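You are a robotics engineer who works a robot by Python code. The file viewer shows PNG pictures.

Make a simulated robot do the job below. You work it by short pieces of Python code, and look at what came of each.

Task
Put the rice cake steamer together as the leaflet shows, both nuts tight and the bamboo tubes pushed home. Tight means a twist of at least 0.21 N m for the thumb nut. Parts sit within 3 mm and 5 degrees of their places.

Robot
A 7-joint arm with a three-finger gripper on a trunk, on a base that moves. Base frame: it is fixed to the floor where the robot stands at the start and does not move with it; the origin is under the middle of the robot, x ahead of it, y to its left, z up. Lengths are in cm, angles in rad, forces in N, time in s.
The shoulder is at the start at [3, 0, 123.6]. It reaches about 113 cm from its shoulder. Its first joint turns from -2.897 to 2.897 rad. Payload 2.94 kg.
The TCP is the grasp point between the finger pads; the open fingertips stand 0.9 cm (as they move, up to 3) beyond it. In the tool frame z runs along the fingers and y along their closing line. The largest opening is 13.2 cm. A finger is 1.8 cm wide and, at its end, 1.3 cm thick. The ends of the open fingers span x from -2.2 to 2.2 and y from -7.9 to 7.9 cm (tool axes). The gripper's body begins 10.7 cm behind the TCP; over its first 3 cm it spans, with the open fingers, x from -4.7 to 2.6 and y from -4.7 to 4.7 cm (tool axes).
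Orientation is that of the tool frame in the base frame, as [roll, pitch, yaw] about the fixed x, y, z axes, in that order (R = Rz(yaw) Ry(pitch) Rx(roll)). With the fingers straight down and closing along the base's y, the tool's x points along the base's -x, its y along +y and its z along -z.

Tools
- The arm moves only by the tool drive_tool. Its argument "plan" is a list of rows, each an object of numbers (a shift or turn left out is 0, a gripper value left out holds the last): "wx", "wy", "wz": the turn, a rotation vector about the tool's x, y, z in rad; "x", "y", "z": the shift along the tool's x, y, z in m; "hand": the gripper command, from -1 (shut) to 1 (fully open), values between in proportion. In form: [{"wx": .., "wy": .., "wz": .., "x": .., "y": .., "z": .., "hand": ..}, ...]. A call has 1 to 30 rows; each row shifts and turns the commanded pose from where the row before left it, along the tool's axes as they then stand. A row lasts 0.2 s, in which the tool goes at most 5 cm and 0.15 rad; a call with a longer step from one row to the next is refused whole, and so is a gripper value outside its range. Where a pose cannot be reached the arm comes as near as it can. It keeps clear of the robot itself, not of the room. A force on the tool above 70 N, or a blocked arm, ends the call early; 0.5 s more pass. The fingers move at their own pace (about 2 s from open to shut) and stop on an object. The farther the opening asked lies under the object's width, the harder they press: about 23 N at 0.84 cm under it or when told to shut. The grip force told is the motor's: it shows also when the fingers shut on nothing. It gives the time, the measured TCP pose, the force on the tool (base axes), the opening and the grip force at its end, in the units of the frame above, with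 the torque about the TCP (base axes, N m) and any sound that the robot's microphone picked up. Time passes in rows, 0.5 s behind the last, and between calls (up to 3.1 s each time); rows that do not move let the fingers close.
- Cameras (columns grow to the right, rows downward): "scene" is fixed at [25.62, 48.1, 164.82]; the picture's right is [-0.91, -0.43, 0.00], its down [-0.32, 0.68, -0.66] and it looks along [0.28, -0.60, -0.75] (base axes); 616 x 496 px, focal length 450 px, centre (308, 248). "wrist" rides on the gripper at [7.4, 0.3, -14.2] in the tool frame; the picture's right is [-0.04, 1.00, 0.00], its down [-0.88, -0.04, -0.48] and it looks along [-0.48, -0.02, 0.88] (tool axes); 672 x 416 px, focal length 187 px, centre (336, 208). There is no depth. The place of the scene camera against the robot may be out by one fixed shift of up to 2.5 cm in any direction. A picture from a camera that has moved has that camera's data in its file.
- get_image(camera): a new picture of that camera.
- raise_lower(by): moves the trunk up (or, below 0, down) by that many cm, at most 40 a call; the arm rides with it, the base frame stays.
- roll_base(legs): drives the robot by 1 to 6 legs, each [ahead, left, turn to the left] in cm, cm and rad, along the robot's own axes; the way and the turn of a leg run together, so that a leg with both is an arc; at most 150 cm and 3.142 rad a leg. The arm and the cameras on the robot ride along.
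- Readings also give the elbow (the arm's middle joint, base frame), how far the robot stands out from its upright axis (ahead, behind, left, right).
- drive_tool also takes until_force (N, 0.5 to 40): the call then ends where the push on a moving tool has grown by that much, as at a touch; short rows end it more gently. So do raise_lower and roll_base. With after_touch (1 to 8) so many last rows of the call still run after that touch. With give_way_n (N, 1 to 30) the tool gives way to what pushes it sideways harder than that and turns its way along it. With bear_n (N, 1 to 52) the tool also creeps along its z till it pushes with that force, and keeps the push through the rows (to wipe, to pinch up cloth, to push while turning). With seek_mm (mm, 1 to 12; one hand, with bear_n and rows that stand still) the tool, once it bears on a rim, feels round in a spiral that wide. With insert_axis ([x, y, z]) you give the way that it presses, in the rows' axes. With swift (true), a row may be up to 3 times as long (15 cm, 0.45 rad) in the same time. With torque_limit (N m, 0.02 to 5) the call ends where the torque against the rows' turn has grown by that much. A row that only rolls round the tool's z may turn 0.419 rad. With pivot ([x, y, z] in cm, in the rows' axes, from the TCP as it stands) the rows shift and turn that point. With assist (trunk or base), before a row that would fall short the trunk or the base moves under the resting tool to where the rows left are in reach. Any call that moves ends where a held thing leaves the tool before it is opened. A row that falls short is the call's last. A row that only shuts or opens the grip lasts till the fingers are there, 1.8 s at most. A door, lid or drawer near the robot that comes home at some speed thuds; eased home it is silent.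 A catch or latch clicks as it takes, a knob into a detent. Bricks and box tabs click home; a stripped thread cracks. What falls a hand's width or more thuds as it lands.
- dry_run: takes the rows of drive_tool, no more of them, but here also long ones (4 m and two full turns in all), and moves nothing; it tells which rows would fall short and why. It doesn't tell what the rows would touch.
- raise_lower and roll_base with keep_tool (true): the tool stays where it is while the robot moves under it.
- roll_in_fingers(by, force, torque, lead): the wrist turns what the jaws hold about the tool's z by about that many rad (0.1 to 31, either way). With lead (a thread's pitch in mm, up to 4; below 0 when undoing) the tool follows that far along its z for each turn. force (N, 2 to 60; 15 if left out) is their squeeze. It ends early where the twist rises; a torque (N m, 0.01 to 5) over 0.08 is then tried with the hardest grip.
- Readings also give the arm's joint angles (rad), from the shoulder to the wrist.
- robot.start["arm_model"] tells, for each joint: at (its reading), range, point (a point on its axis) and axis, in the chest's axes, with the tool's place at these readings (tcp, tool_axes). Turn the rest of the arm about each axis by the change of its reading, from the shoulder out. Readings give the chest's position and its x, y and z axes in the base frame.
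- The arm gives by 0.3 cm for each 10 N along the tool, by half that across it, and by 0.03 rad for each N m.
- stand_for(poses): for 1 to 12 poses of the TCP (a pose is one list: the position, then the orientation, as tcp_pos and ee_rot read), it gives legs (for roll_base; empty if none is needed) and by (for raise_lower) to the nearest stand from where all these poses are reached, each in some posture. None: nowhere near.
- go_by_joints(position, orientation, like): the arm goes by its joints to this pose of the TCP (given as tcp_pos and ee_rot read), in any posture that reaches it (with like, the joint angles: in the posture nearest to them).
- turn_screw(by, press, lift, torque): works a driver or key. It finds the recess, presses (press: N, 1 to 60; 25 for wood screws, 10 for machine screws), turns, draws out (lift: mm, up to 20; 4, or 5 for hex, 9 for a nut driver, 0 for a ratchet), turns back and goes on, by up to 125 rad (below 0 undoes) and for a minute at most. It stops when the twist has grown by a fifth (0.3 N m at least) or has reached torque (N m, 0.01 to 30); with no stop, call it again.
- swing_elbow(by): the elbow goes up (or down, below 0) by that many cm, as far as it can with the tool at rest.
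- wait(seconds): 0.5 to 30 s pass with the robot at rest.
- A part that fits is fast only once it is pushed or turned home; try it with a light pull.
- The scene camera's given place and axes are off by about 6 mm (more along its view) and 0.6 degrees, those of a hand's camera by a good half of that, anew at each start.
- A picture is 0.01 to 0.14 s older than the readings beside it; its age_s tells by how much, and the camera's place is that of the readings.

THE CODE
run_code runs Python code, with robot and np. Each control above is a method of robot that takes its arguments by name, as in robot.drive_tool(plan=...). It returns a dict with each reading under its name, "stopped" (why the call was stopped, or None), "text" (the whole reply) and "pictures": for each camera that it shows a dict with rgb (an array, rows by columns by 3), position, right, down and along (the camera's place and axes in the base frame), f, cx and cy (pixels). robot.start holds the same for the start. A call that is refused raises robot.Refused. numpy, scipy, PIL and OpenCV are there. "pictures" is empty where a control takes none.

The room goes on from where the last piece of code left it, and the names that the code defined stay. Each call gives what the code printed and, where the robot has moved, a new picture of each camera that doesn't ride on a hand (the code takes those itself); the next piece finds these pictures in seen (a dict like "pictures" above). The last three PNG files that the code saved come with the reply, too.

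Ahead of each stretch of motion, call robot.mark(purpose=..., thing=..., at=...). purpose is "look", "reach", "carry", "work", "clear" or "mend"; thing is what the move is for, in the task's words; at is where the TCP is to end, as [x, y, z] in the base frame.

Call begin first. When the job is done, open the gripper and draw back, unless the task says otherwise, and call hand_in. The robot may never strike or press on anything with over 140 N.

Request:
begin()

```text
The code runs in /workdir/runs/start0.
clock: 0.0
tcp_pos: [21.77, -44.96, 112.32]
ee_rot: [3.14, -0.001, -3.141]
contact_force: [-1.1, 0.3, 0.0]
wrist_torque: [0.03, 0.02, 0.02]
grip_width: 13.19
gripper_force: 0.0
joint angles: [1.176, 0.056, 0.414, 1.843, 0.0, 0.827, -1.178]
elbow: [8.81, -13.73, 164.24]
trunk travel left (down, up): [-30.0, 24.0]
robot x, y, heading: [-0.27, 0.23, -0.0]
stands out: [27.6, 27.0, 27.0, 53.7]
chest position: [0.31, -0.3, 123.56]
chest axes: [[1.0, 0.0, -0.0018], [0.0, 1.0, 0.0021], [0.0018, -0.0021, 1.0]]
at 0 s; pictures: scene
```

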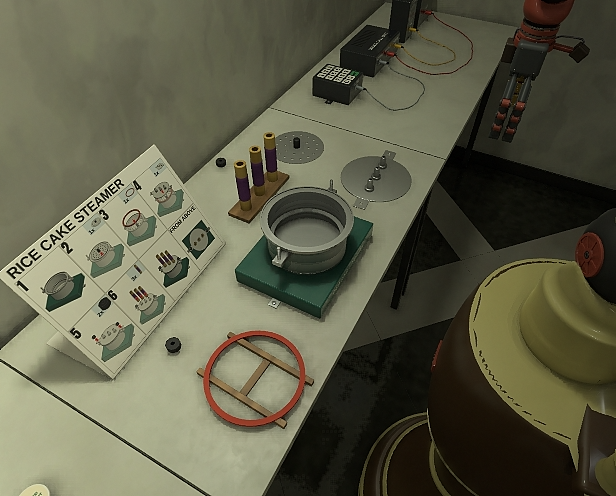

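```python
from PIL import Image
import cv2, json
print(robot.start.keys())
print(robot.start['arm_model'])
def save(p,name,scale=1,box=None):
    im=Image.fromarray(p['rgb'] if isinstance(p,dict) else p)
    if box: im=im.crop(box)
    if scale!=1: im=im.resize((int(im.width*scale),int(im.height*scale)),Image.LANCZOS)
    im.save(name)
s=robot.get_image(camera='scene'); print(s['text'])
S=s['pictures']['scene']
w=robot.get_image(camera='wrist'); W=w['pictures']['wrist']
print({k:v for k,v in S.items() if k!='rgb'});print({k:v for k,v in W.items() if k!='rgb'})
save(S,'a.png',5,(0,135,235,385))
save(S,'b.png',4,(150,110,430,440))
save(W,'w.png',2)
```

```text
dict_keys(['stopped', 'text', 'clock', 'tcp_pos', 'ee_rot', 'contact_force', 'wrist_torque', 'grip_width', 'gripper_force', 'joint angles', 'elbow', 'trunk travel left (down, up)', 'robot x, y, heading', 'stands out', 'chest position', 'chest axes', 'pictures', 'arm_model'])
{'at': [1.17688, 0.05603, 0.41312, 1.84377, 0.00035, 0.82746, -1.17722], 'range': [[-2.86234, 2.86234], [-1.46608, 2.05949], [-0.45379, 1.65806], [0.03491, 2.56563], [-2.86234, 2.86234], [-2.00713, 2.00713], [-3.00197, 3.00197]], 'point': [[2.81, 0.22, -17.69], [2.78, 0.26, 0.11], [3.22, -0.85, 22.44], [8.49, -13.57, 40.54], [13.32, -25.17, 34.71], [21.29, -44.31, 15.79], [21.31, -44.34, 8.79]], 'axis': [[0.0018, -0.0021, -1.0], [0.9234, 0.3838, 0.0008], [0.9234, 0.3838, 0.0008], [0.9234, 0.3838, 0.0008], [0.2841, -0.682, -0.6739], [0.9235, 0.3836, 0.0011], [0.0025, -0.0031, -1.0]], 'slides': [False, False, False, False, False, False, False], 'tcp': [21.36, -44.4, -11.01], 'tool_axes': [[-1.0, -0.0001, -0.0025], [-0.0001, 1.0, -0.0031], [0.0025, -0.0031, -1.0]]}
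taken
{'position': array([ 25.62,  48.1 , 164.82]), 'right': array([-0.9051, -0.4252,  0.    ]), 'down': array([-0.3185,  0.6781, -0.6624]), 'along': array([ 0.2816, -0.5995, -0.7492]), 'f': 450.0, 'cx': 308.0, 'cy': 248.0, 'age_s': 0.028}
{'position': array([ 14.57, -44.55, 126.2 ]), 'right': array([4.230e-02, 9.991e-01, 1.000e-04]), 'down': array([ 0.8799, -0.0374,  0.4737]), 'along': array([ 0.4733, -0.02  , -0.8806]), 'f': 187.1, 'cx': 336.0, 'cy': 208.0, 'age_s': 0.027}
at 0 s; pictures: a.png, b.png, w.png
```

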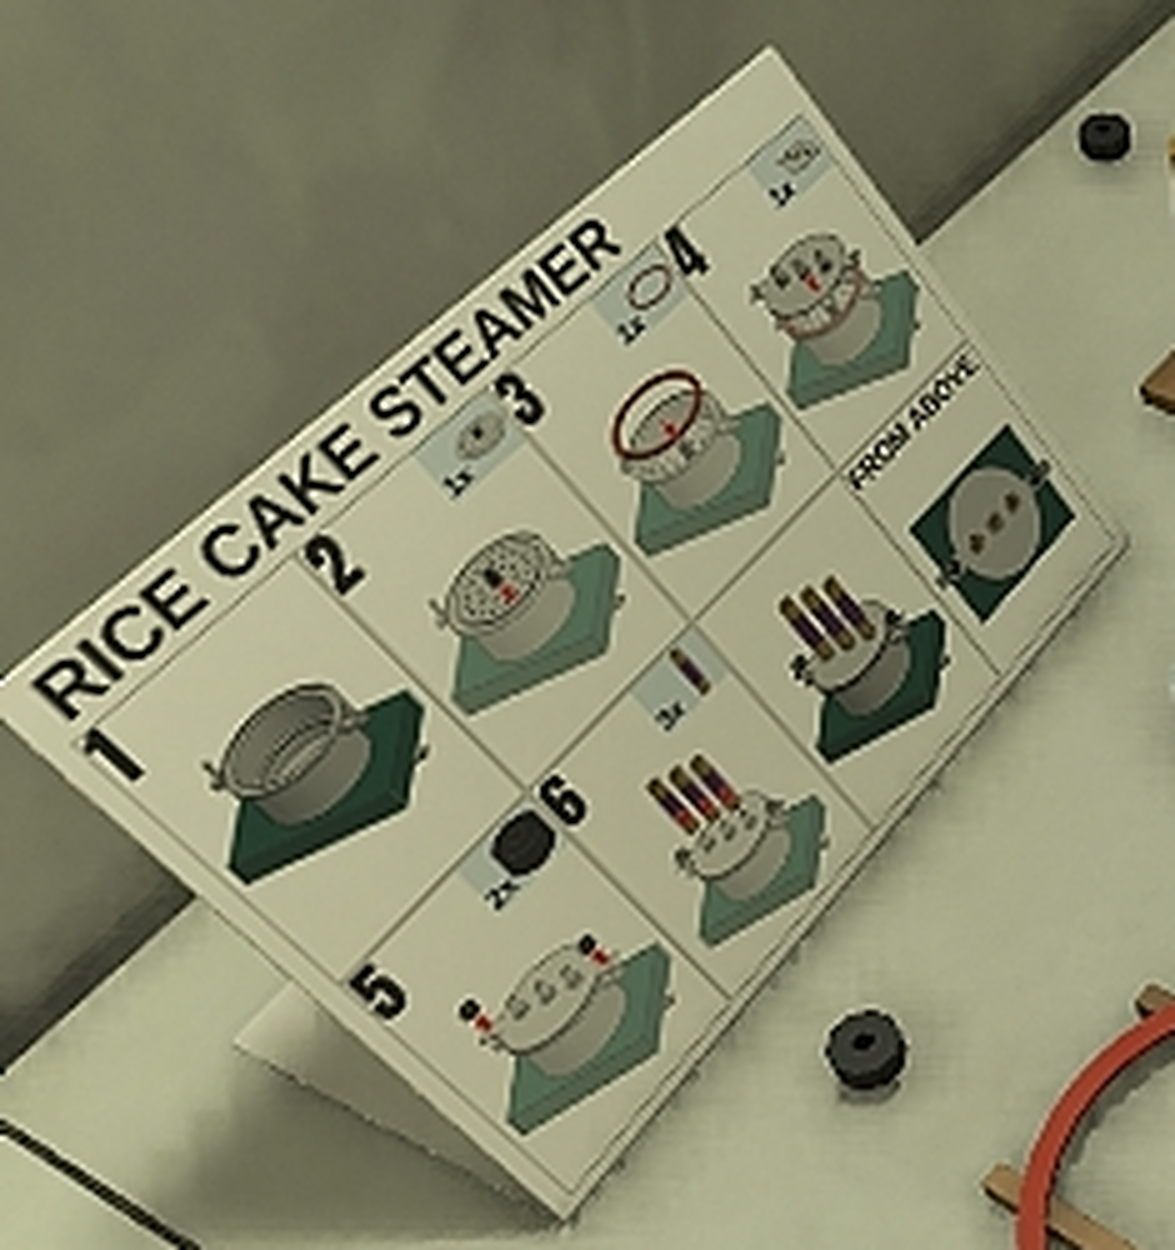

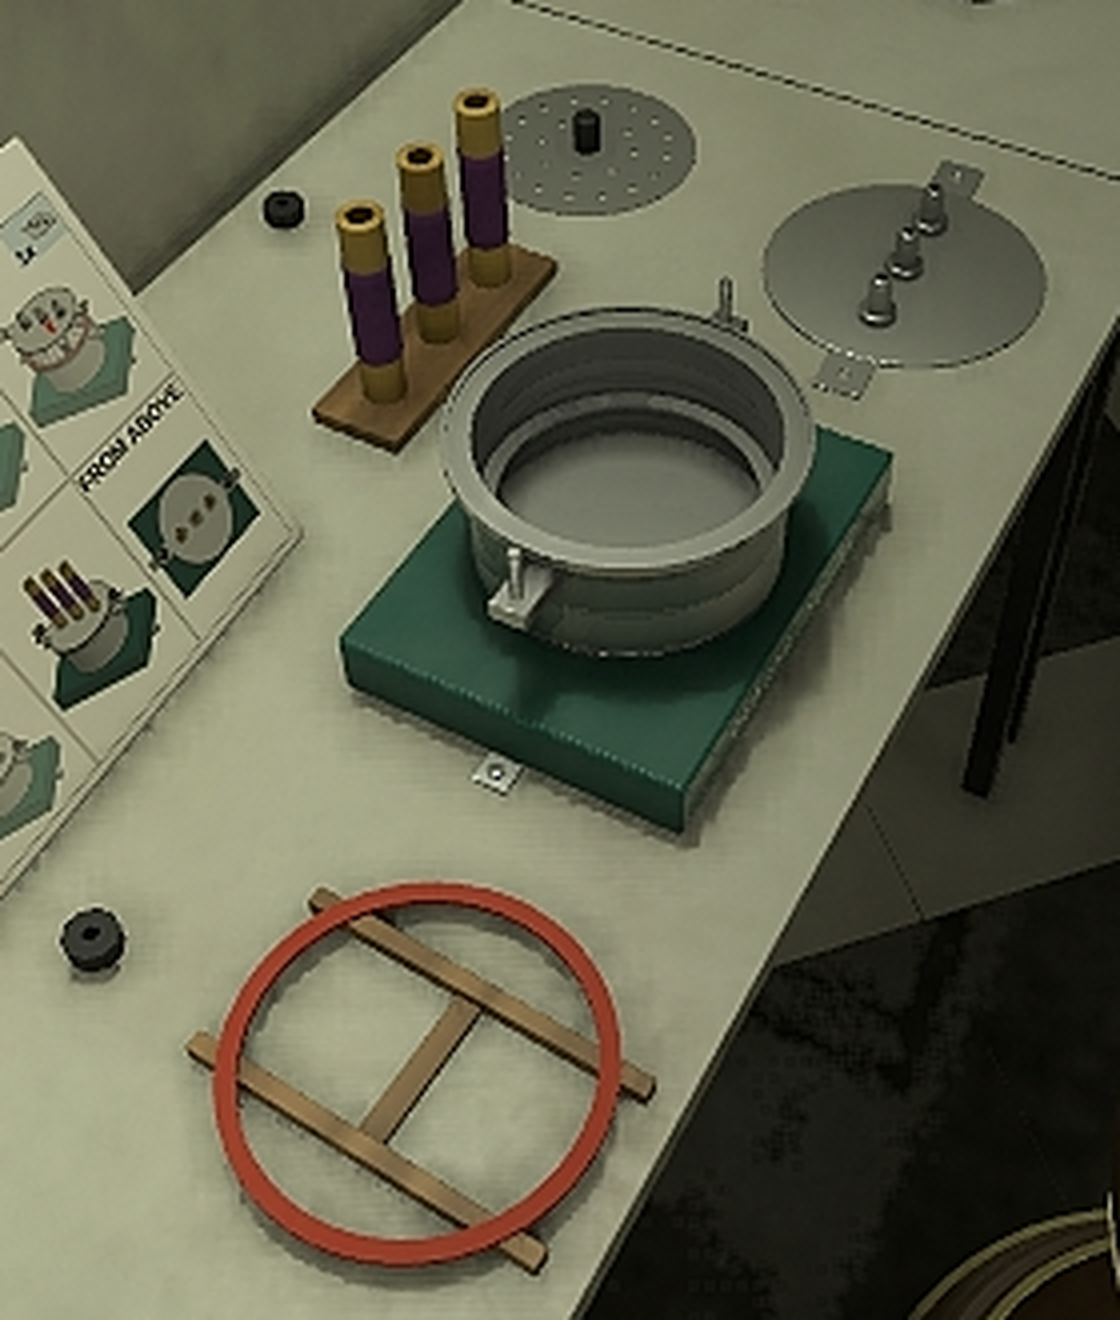

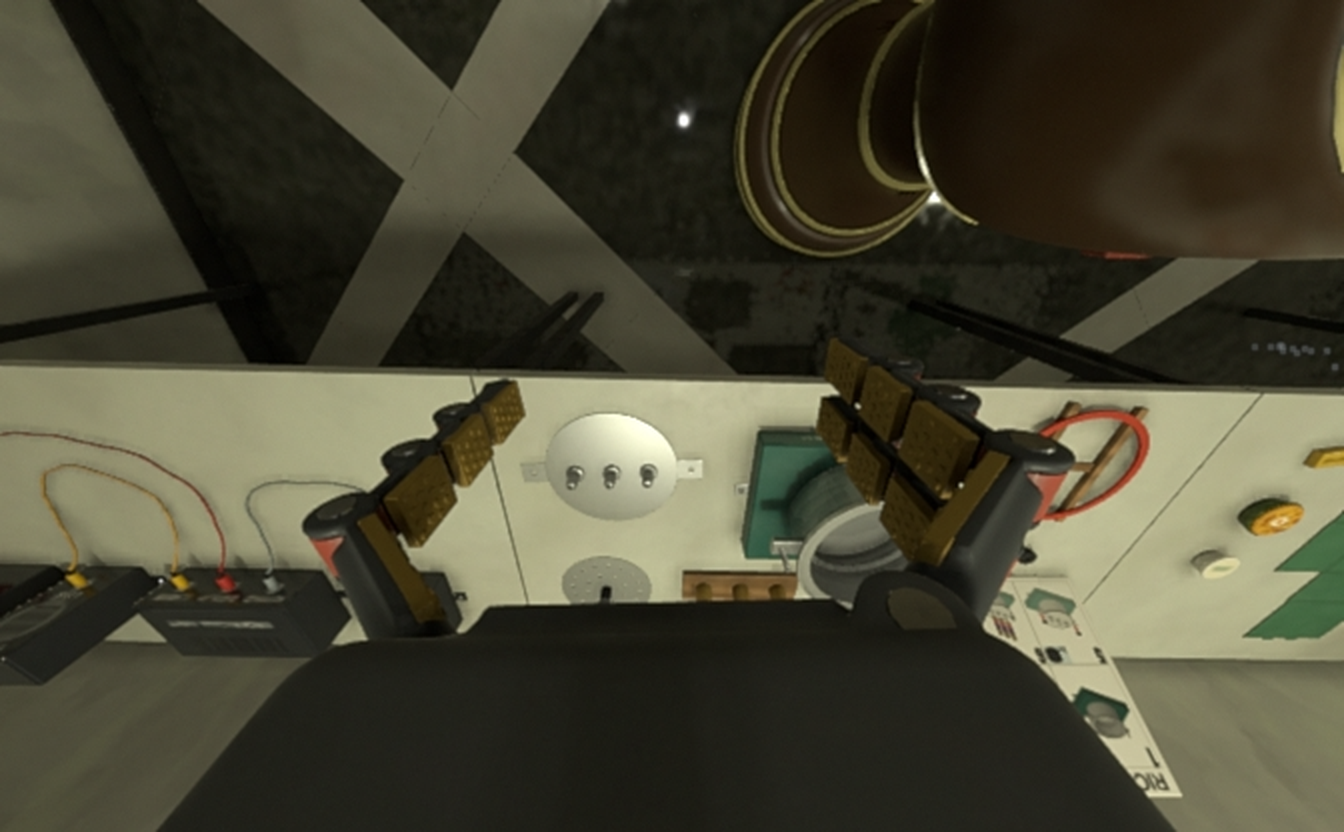

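```python
from scipy.spatial.transform import Rotation as Rot
def grab(cam,n=6):
    ps=[robot.get_image(camera=cam)['pictures'][cam] for i in range(n)]
    p=dict(ps[-1]); p['rgb']=np.mean([q['rgb'].astype(float) for q in ps],0).round().astype(np.uint8)
    return p
def ray(p,u,v):
    d=p['along']+p['right']*(u-p['cx'])/p['f']+p['down']*(v-p['cy'])/p['f']
    return d/np.linalg.norm(d)
def onz(p,u,v,z):
    d=ray(p,u,v); return p['position']+d*(z-p['position'][2])/d[2]
def proj(p,X):
    X=np.asarray(X,float)-p['position']; z=X@p['along']
    return np.stack([p['cx']+p['f']*(X@p['right'])/z,p['cy']+p['f']*(X@p['down'])/z],-1)
def tri(*obs):
    A=np.zeros((3,3));b=np.zeros(3)
    for p,u,v in obs:
        d=ray(p,u,v);M=np.eye(3)-np.outer(d,d);A+=M;b+=M@p['position']
    X=np.linalg.solve(A,b)
    return X,[np.round(proj(p,X)-[u,v],1) for p,u,v in obs]
def zoom(p,box,scale,name,gain=1.0,pts=None,step=10,gamma=1.0):
    rgb=p['rgb'] if isinstance(p,dict) else p
    x0,y0,x1,y1=box
    im=np.clip((rgb[y0:y1,x0:x1].astype(float)/255)**gamma*255*gain,0,255).astype(np.uint8)
    im=cv2.resize(im,None,fx=scale,fy=scale,interpolation=cv2.INTER_CUBIC).copy()
    for x in range((x0//step+1)*step,x1,step):
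        X=int((x-x0)*scale); cv2.line(im,(X,0),(X,8),(255,255,0),1); cv2.putText(im,str(x),(X-12,20),cv2.FONT_HERSHEY_SIMPLEX,0.4,(255,255,0),1)
    for y in range((y0//step+1)*step,y1,step):
        Y=int((y-y0)*scale); cv2.line(im,(0,Y),(8,Y),(255,255,0),1); cv2.putText(im,str(y),(10,Y+4),cv2.FONT_HERSHEY_SIMPLEX,0.4,(255,255,0),1)
    if pts is not None:
        for q in np.asarray(pts).reshape(-1,2):
            cv2.circle(im,(int(round((q[0]-x0)*scale)),int(round((q[1]-y0)*scale))),1,(0,255,255),-1)
    Image.fromarray(im).save(name)
S0=grab('scene',10);W0=grab('wrist',10)
zoom(W0,(240,180,440,310),7,'w.png')
zoom(S0,(210,120,420,320),6,'a.png')
zoom(S0,(150,290,330,440),7,'b.png')
```

```text
at 0 s; pictures: w.png, a.png, b.png
```

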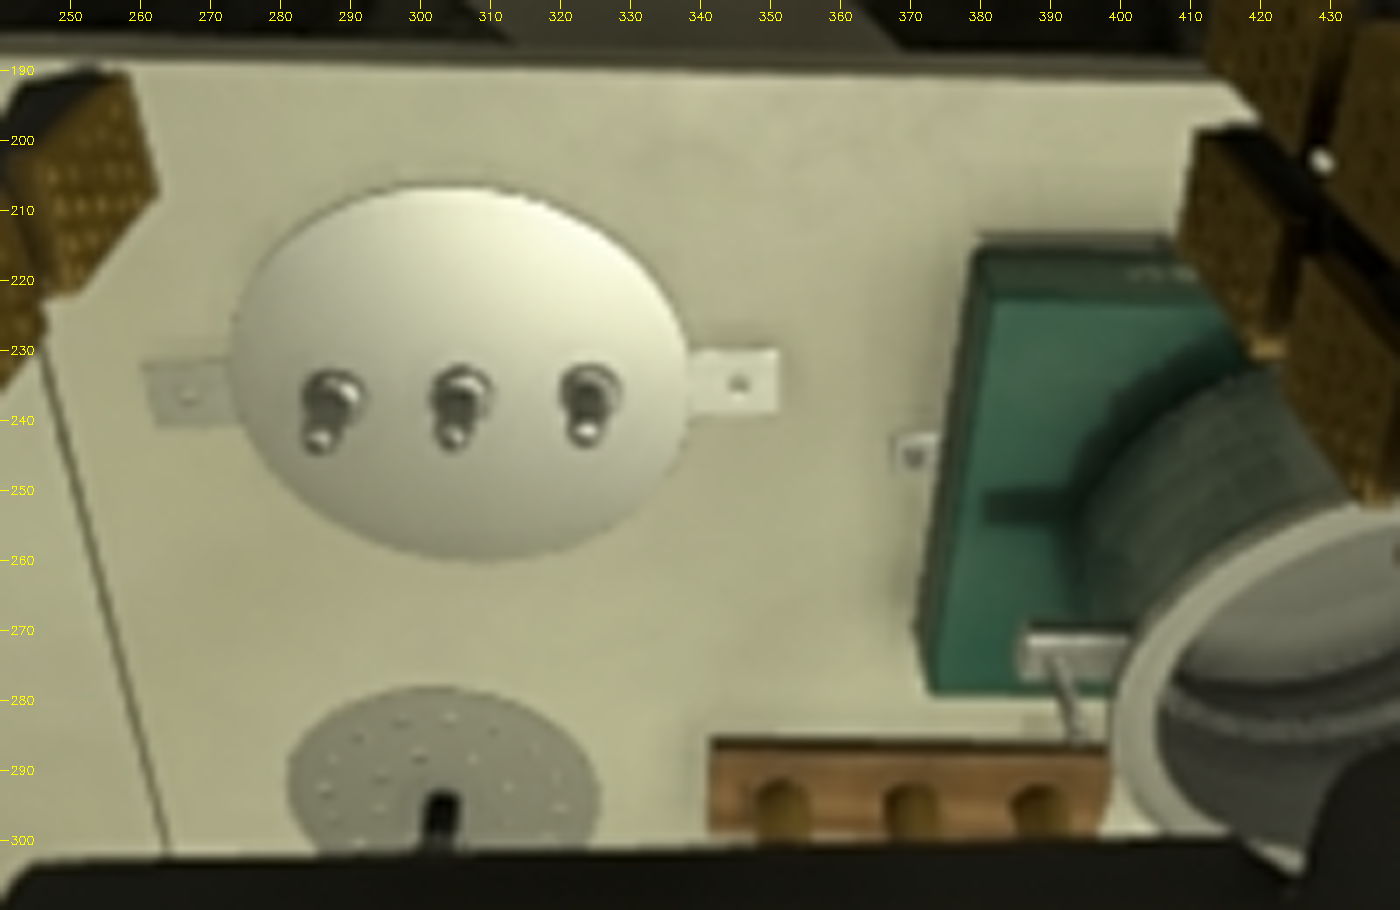

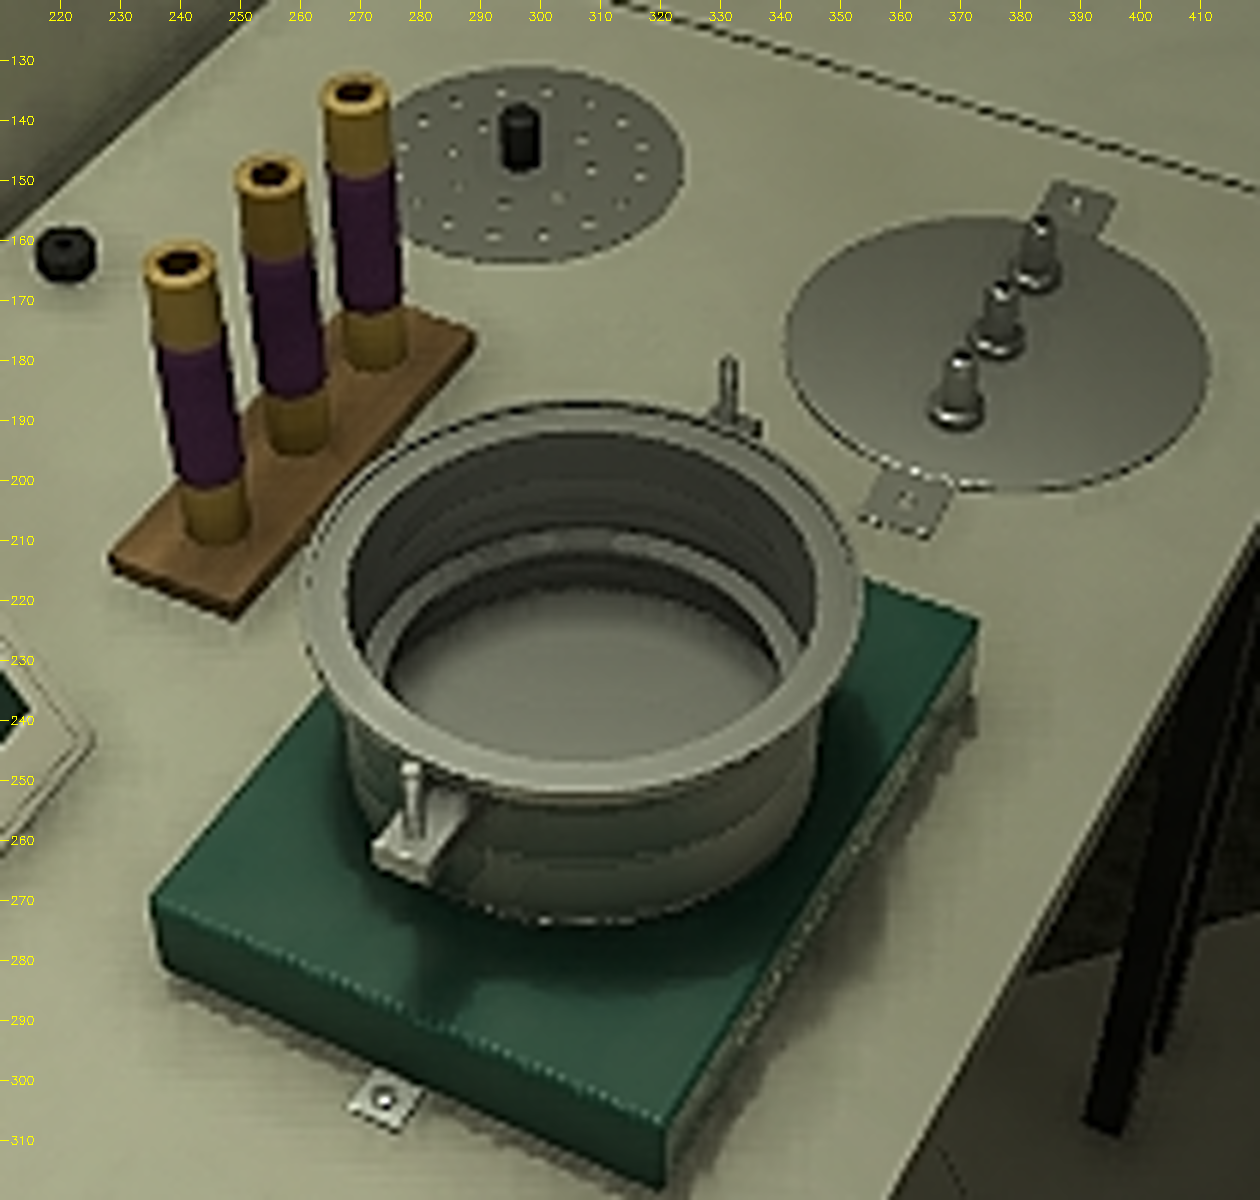

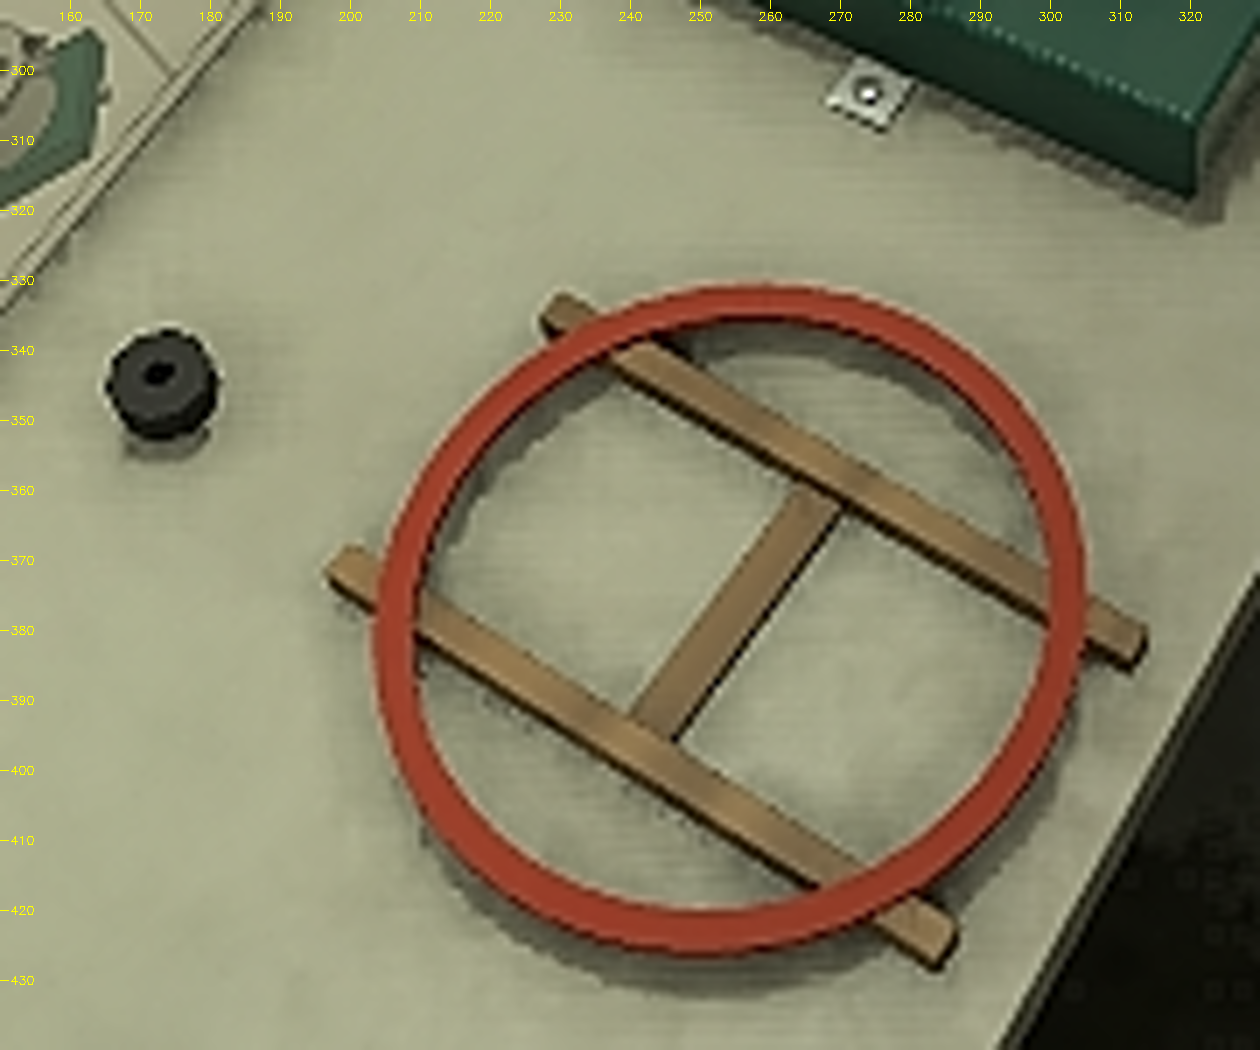

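```python
np.set_printoptions(precision=2,suppress=True,linewidth=160)
pairs={'lidhole_far':((389.4,153.7),(267,236.2)),'lidhole_near':((361.3,203.3),(345.6,234.8)),
'noz1top':((383.7,157),(285.7,242.6)),'noz2top':((377,168),(304.7,242.2)),'noz3top':((370.3,179.3),(323.7,241.6)),
'stud_far_top':((331.5,180),(393.7,284.6)),'basecorner_top':((373.2,223.4),(381.5,222.8)),'rackcorner':((289.3,176),(341.3,287.3)),
'knob_base':((296.7,146.7),(303.2,294.8))}
for k,(a,b) in pairs.items():
    print(k,*tri((S0,*a),(W0,*b)))
zoom(W0,(480,180,620,300),8,'w.png')
# leaflet rectified
src=np.float32([[-4,277],[154,144.5],[226,243],[113,380]])
src=np.float32([[0,272],[154,144.5],[226,243],[113,380]])
H=cv2.getPerspectiveTransform(np.float32([[14,283],[160.5,158],[224,243],[114.5,374]]),np.float32([[50,150],[1450,150],[1450,950],[50,950]]))
Image.fromarray(cv2.warpPerspective(S0['rgb'],H,(1500,1000),flags=cv2.INTER_CUBIC)).save('a.png')
```

```text
lidhole_far [ 51.61 -69.19  76.65] [array([1.1, 2.2]), array([-1. ,  2.3])]
lidhole_near [ 51.43 -43.17  77.34] [array([1.2, 1.8]), array([-0.5,  1.8])]
noz1top [ 51.61 -62.09  80.27] [array([1.1, 2.2]), array([-0.9,  2.3])]
noz2top [ 51.64 -56.1   80.37] [array([1.2, 2.2]), array([-0.8,  2.3])]
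noz3top [ 51.56 -50.15  80.56] [array([1.4, 2.3]), array([-0.8,  2.4])]
stud_far_top [ 56.34 -31.41  93.  ] [array([1. , 2.1]), array([-0.5,  2.2])]
basecorner_top [ 44.63 -32.99  81.52] [array([1.6, 1.9]), array([-0.6,  2.2])]
rackcorner [ 75.54 -45.19  77.61] [array([0.4, 0.9]), array([-0.2,  0.7])]
knob_base [ 80.72 -60.7   76.49] [array([0.3, 0.8]), array([-0.3,  0.7])]
at 0 s; pictures: w.png, a.png
```

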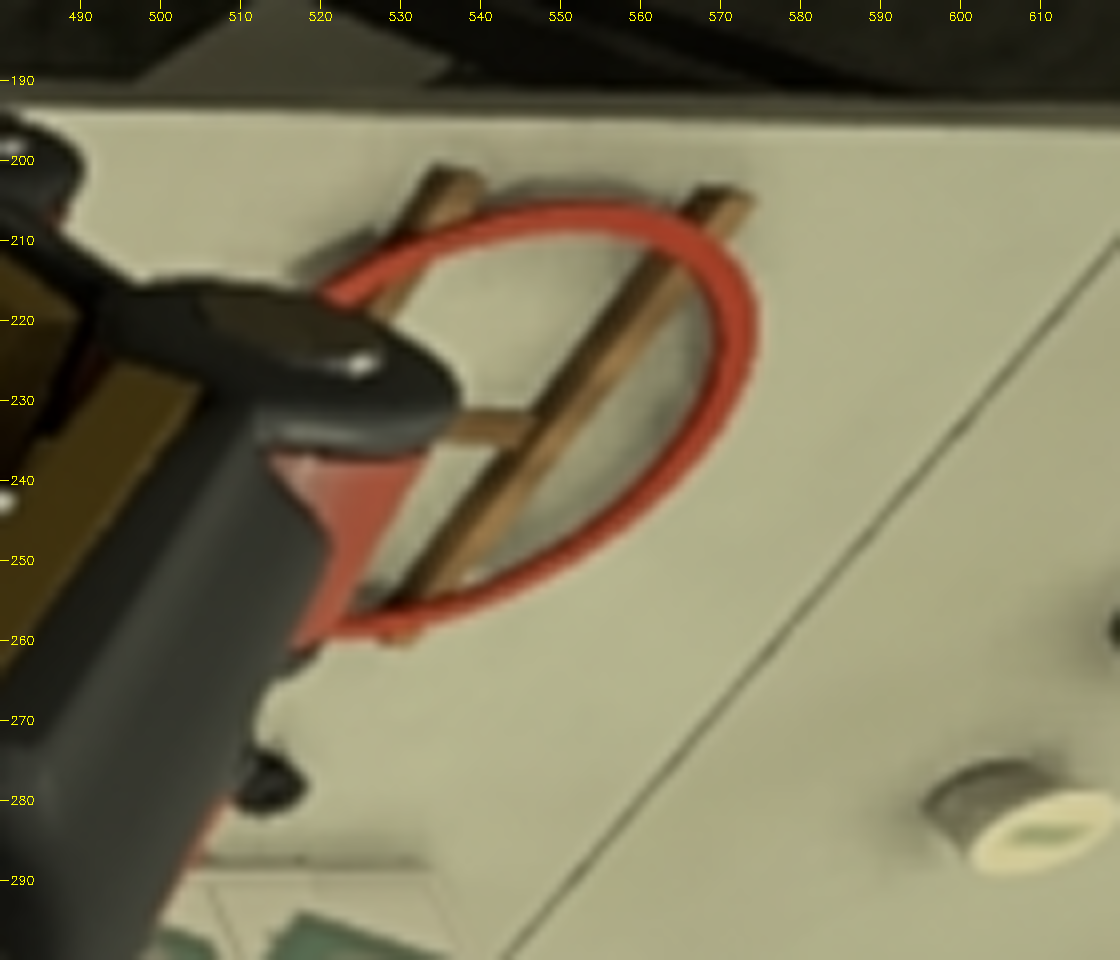

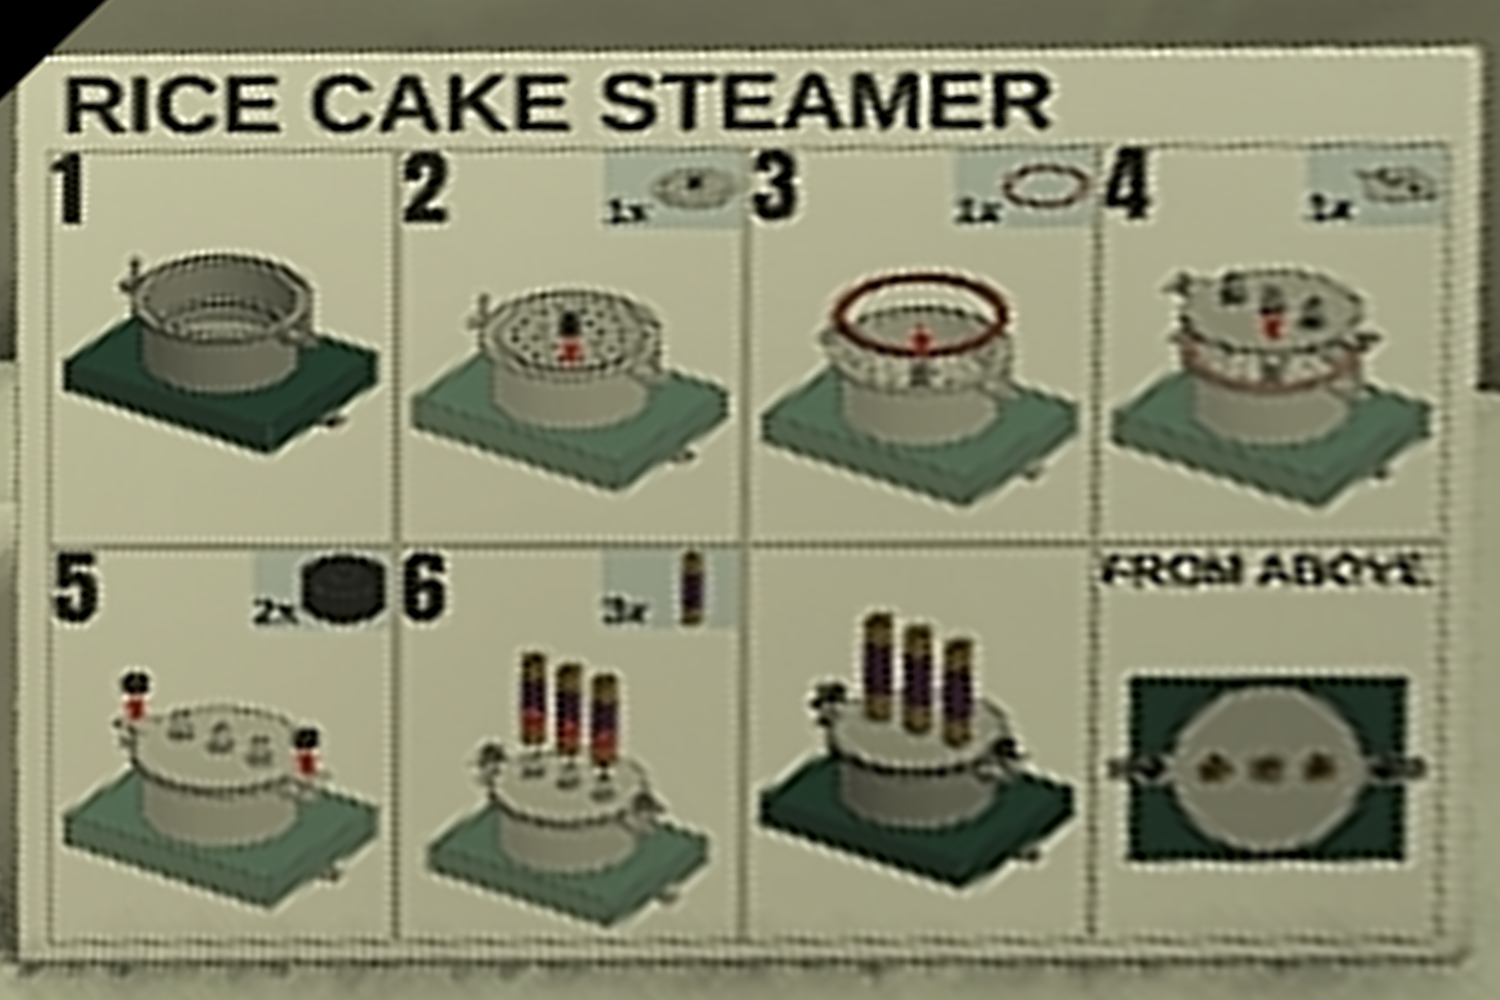

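```python
from scipy.optimize import least_squares
def fitc(P):
    P=np.asarray(P)[:,:2]
    A=np.c_[2*P,np.ones(len(P))];b=(P**2).sum(1);x=np.linalg.lstsq(A,b,rcond=None)[0]
    r=np.sqrt(x[2]+x[0]**2+x[1]**2);return x[:2],r,np.std(np.linalg.norm(P-x[:2],axis=1))
def circ(p,px,z): return fitc([onz(p,u,v,z) for u,v in px])
a=lambda x,y:(210+x/6,120+y/6)
b=lambda x,y:(150+x/7,290+y/7)
T=76.3
print('plate',circ(S0,[a(535,66),a(685,160),a(530,263),a(400,104),a(400,230),a(640,95),a(640,235)],T+.2))
print('lid',circ(S0,[a(985,216),a(1211,365),a(1015,492),a(785,340),a(850,250),a(1150,262),a(1150,456),a(850,442)],T+.2))
for z in (88,90,92):
  print(z,'rim out',circ(S0,[a(585,400),a(300,590),a(865,590),a(585,800),a(380,458),a(790,458),a(780,735)],z),'in',circ(S0,[a(585,432),a(346,590),a(818,590),a(585,763)],z))
print('ring out',circ(S0,[b(765,284),b(1086,590),b(700,958),b(372,640)],T+1.6),'in',circ(S0,[b(765,321),b(1049,590),b(700,908),b(413,640)],T+1.6))
for k,px,z in [('nutA',b(160,372),T+1.6),('nutB',a(65,244),T+1.6),('stud1',a(412,768),93),('stud2',a(729,360),93),
 ('tube1b',a(217,520),T+1.5),('tube2b',a(300,432),T+1.5),('tube3b',a(375,350),T+1.5),('tube1t',a(180,263),90),('tube2t',a(269,174),90),('tube3t',a(354,93),90),
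 ('bar',b(545,315),T+1),('bar',b(1140,640),T+1),('bar',b(338,565),T+1),('bar',b(945,940),T+1),
 ('leaf',(226,243),T),('leaf',(113,380),T),('base',a(150,898),81),('base',a(665,1125),81),('base',a(980,620),81),('edge',(265,496),T),('edge',(445,160),T),('back',(220,155),T)]:
    print(k,onz(S0,*px,z))
for z in (88,90,92,94): print(z,onz(S0,*a(180,263),z),onz(S0,*a(354,93),z))
print(np.linalg.norm(onz(S0,165,345,T+1)-onz(S0,181.3,345,T+1)))
print(np.linalg.norm(onz(S0,*a(144,263),90)-onz(S0,*a(216,263),90)))
print(np.linalg.norm(onz(S0,*a(500,140),78)-onz(S0,*a(541,140),78)))
```

```text
plate (array([ 80.71, -61.04]), np.float64(8.88810641772444), np.float64(0.08365078729347837))
lid (array([ 52.12, -57.24]), np.float64(10.736115560783352), np.float64(0.14939694543895987))
88 rim out (array([ 58.92, -22.27]), np.float64(11.402683143696045), np.float64(0.1200891495446954)) in (array([ 58.84, -22.04]), np.float64(9.48028608834306), np.float64(0.03762135542724832))
90 rim out (array([ 58.06, -20.43]), np.float64(11.105815579423759), np.float64(0.11696264213660253)) in (array([ 57.97, -20.22]), np.float64(9.233467913692262), np.float64(0.036641887699389926))
92 rim out (array([ 57.19, -18.6 ]), np.float64(10.80894801515163), np.float64(0.11383613472851739)) in (array([ 57.11, -18.39]), np.float64(8.986649739041354), np.float64(0.03566241997152436))
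ring out (array([53.41, 14.92]), np.float64(10.505412349022297), np.float64(0.04413541228448026)) in (array([53.38, 14.89]), np.float64(9.263765014174213), np.float64(0.05978494087583912))
nutA [73.13 16.   77.9 ]
nutB [ 98.27 -42.75  77.9 ]
stud1 [58.27 -6.71 93.  ]
stud2 [ 56.87 -32.03  93.  ]
tube1b [ 80.64 -28.17  77.8 ]
tube2b [ 80.14 -35.23  77.8 ]
tube3b [ 79.76 -42.19  77.8 ]
tube1t [ 82.81 -31.12  90.  ]
tube2t [ 82.48 -38.5   90.  ]
tube3t [ 81.99 -45.77  90.  ]
bar [63.65  8.92 77.3 ]
bar [42.04 10.8  77.3 ]
bar [64.72 18.84 77.3 ]
bar [43.24 21.02 77.3 ]
leaf [ 79.32 -15.09  76.3 ]
leaf [80.07 27.8  76.3 ]
base [69.95 -5.33 81.  ]
base [47.02 -4.18 81.  ]
base [ 45.33 -34.02  81.  ]
edge [40.92 33.39 76.3 ]
edge [ 35.38 -74.97  76.3 ]
back [101.43 -46.81  76.3 ]
88 [ 84.34 -33.24  88.  ] [ 83.49 -48.28  88.  ]
90 [ 82.81 -31.12  90.  ] [ 81.99 -45.77  90.  ]
92 [ 81.28 -29.    92.  ] [ 80.48 -43.26  92.  ]
94 [ 79.75 -26.88  94.  ] [ 78.97 -40.75  94.  ]
3.554066612436023
3.1907560783184548
2.2152756424235136
at 0 s; pictures: none, as the robot has not moved
```

```python
def axdist(p,u,v,c=(-0.27,0.23)):
    d=ray(p,u,v);o=p['position'];t=-((o[:2]-c)@d[:2])/(d[:2]@d[:2]);X=o+t*d
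    return round(np.linalg.norm(X[:2]-c),1),X
for px in [(430,400),(429,420),(433,370),(437,350),(448,320),(465,290),(435,460),(445,490)]: print('S',px,*axdist(S0,*px))
for px in [(560,129),(600,129),(640,130),(520,122),(490,112),(462,80),(458,50),(462,20)]: print('W',px,*axdist(W0,*px))
for px in [(250,188.5),(336,190.5),(410,191.5),(600,195.5)]: print('edge',onz(W0,*px,76.3))
for px in [(285,148),(298,148),(458,151)]: print('leg',onz(W0,*px,0))
D=[np.pi,0,np.pi]
poses=[[80.5,-60.5,80]+D,[51.5,-56,81]+D,[53,5,80]+D,[72.5,16,80]+D,[97.5,-42.5,80]+D,[97.5,-42.5,88]+D,[80,-42,106]+D,[56.5,-18.5,112]+D]
r=robot.stand_for(poses=poses);print(r['text'])
zoom(S0,(340,230,616,496),4,'a.png',gain=1.3,gamma=.6,step=20)
zoom(W0,(340,0,672,200),4,'w.png',gain=1.3,gamma=.6,step=20)
```

```text
S (430, 400) 18.7 [18.19 -2.48 63.5 ]
S (429, 420) 16.8 [16.27 -2.81 52.58]
S (433, 370) 20.7 [20.35 -1.94 77.75]
S (437, 350) 21.6 [21.23 -1.67 85.98]
S (448, 320) 21.9 [21.56 -1.55 96.69]
S (465, 290) 21.3 [ 20.97  -1.75 105.76]
S (435, 460) 10.6 [ 9.83 -2.9  29.53]
S (445, 490) 3.8 [ 3.19 -1.34 14.79]
W (560, 129) 20.4 [19.97 -2.36 87.95]
W (600, 129) 19.9 [19.45 -2.04 93.52]
W (640, 130) 19.6 [19.19 -1.88 97.79]
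W (520, 122) 19.8 [19.37 -1.98 78.49]
W (490, 112) 17.9 [17.57 -1.   66.64]
W (462, 80) 8.1 [ 7.78  1.42 44.58]
W (458, 50) 1.4 [-1.61 -0.26 40.66]
W (462, 20) 8.7 [-7.89 -3.99 46.51]
edge [ 34.   -70.05  76.3 ]
edge [ 35.67 -45.44  76.3 ]
edge [ 36.88 -24.08  76.3 ]
edge [40.51 31.62 76.3 ]
leg [ 36.52 -78.81   0.  ]
leg [ 36.88 -70.33   0.  ]
leg [43.24 34.61  0.  ]
legs: [[22.5, -30.0, 0.0]]
by: 10.0
at 0 s; pictures: scene, a.png, w.png
```

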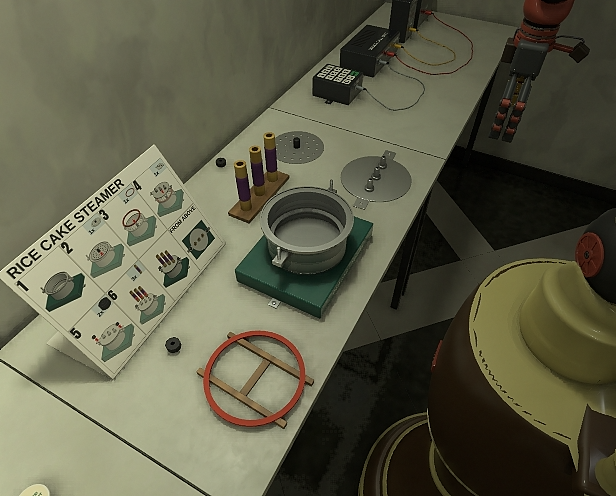

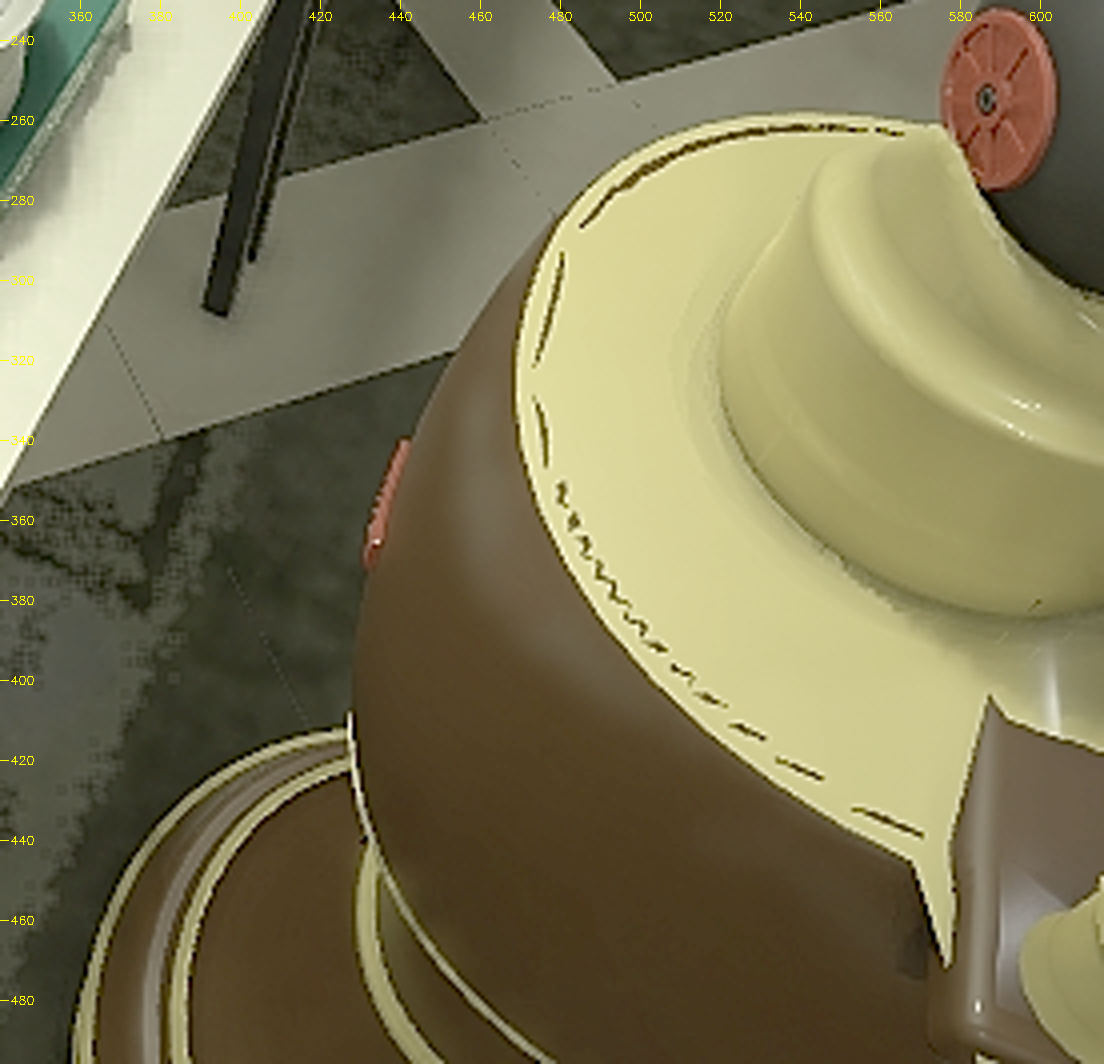

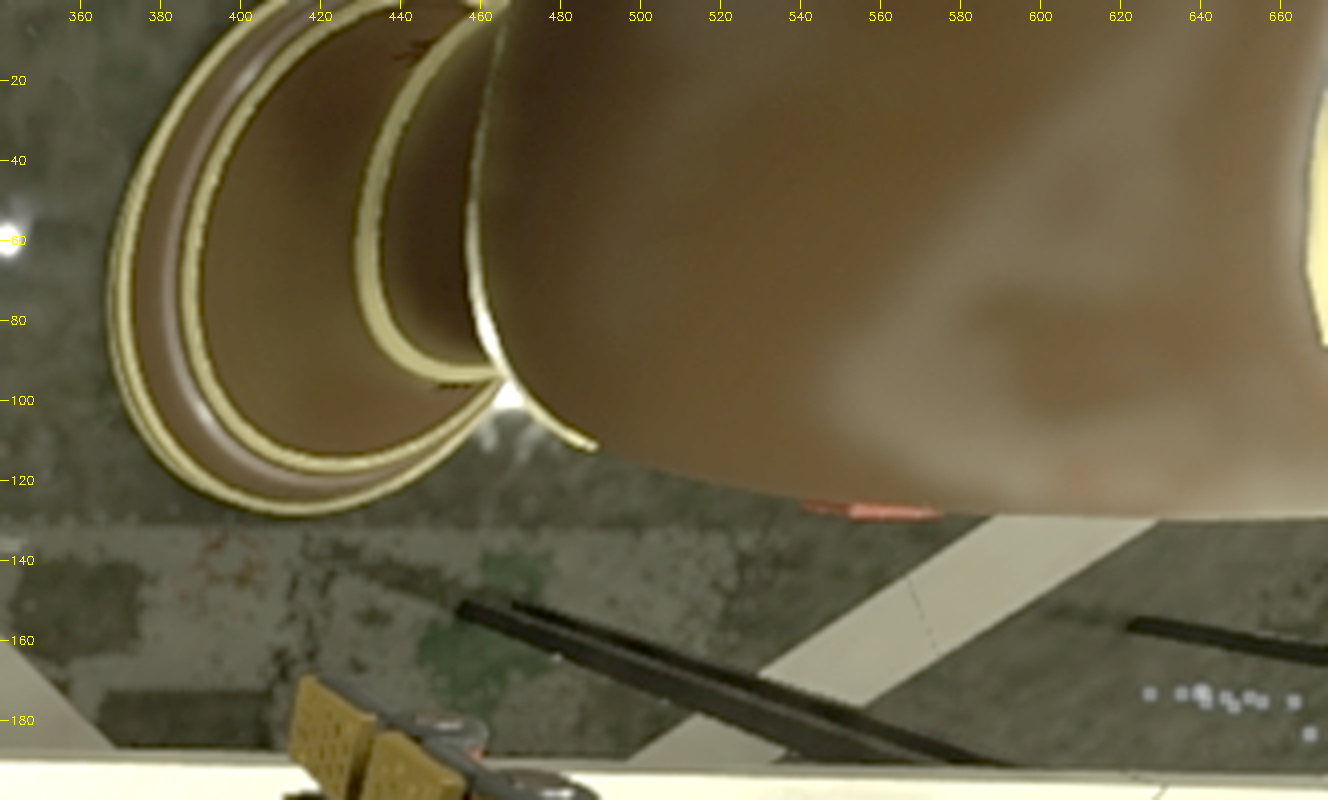

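```python
ST={}
def upd(r):
    ST.update(p=np.array(r['tcp_pos'],float),R=Rot.from_euler('xyz',r['ee_rot']).as_matrix(),r=r); return r
def brief(r):
    print('t',r['clock'],'tcp',r['tcp_pos'],'rot',r['ee_rot'],'F',r['contact_force'],'M',r['wrist_torque'],'w',r['grip_width'],'gf',r['gripper_force'],'stop',r['stopped'])
robot.mark(purpose='reach',thing='perforated plate',at=[80.5,-60.5,80.5])
r=upd(robot.roll_base(legs=[[11.8,-35.0,0.0]])); print(r['text'])
W1=grab('wrist');zoom(W1,(0,0,672,416),2,'w.png',step=50)
```

```text
clock: 2.4
tcp_pos: [33.47, -78.78, 112.32]
ee_rot: [-3.141, -0.001, -3.14]
contact_force: [0.3, 0.4, -0.4]
wrist_torque: [0.01, 0.01, 0.02]
grip_width: 13.19
gripper_force: 0.2
joint angles: [1.176, 0.051, 0.414, 1.848, 0.0, 0.829, -1.176]
elbow: [20.79, -47.86, 164.18]
trunk travel left (down, up): [-30.0, 24.0]
robot x, y, heading: [11.71, -34.28, -0.0]
stands out: [27.5, 28.5, 27.2, 53.4]
chest position: [11.99, -34.26, 123.61]
chest axes: [[1.0, 0.0012, -0.0015], [-0.0012, 1.0, 0.0007], [0.0015, -0.0007, 1.0]]
at 2 s; pictures: scene, w.png
```

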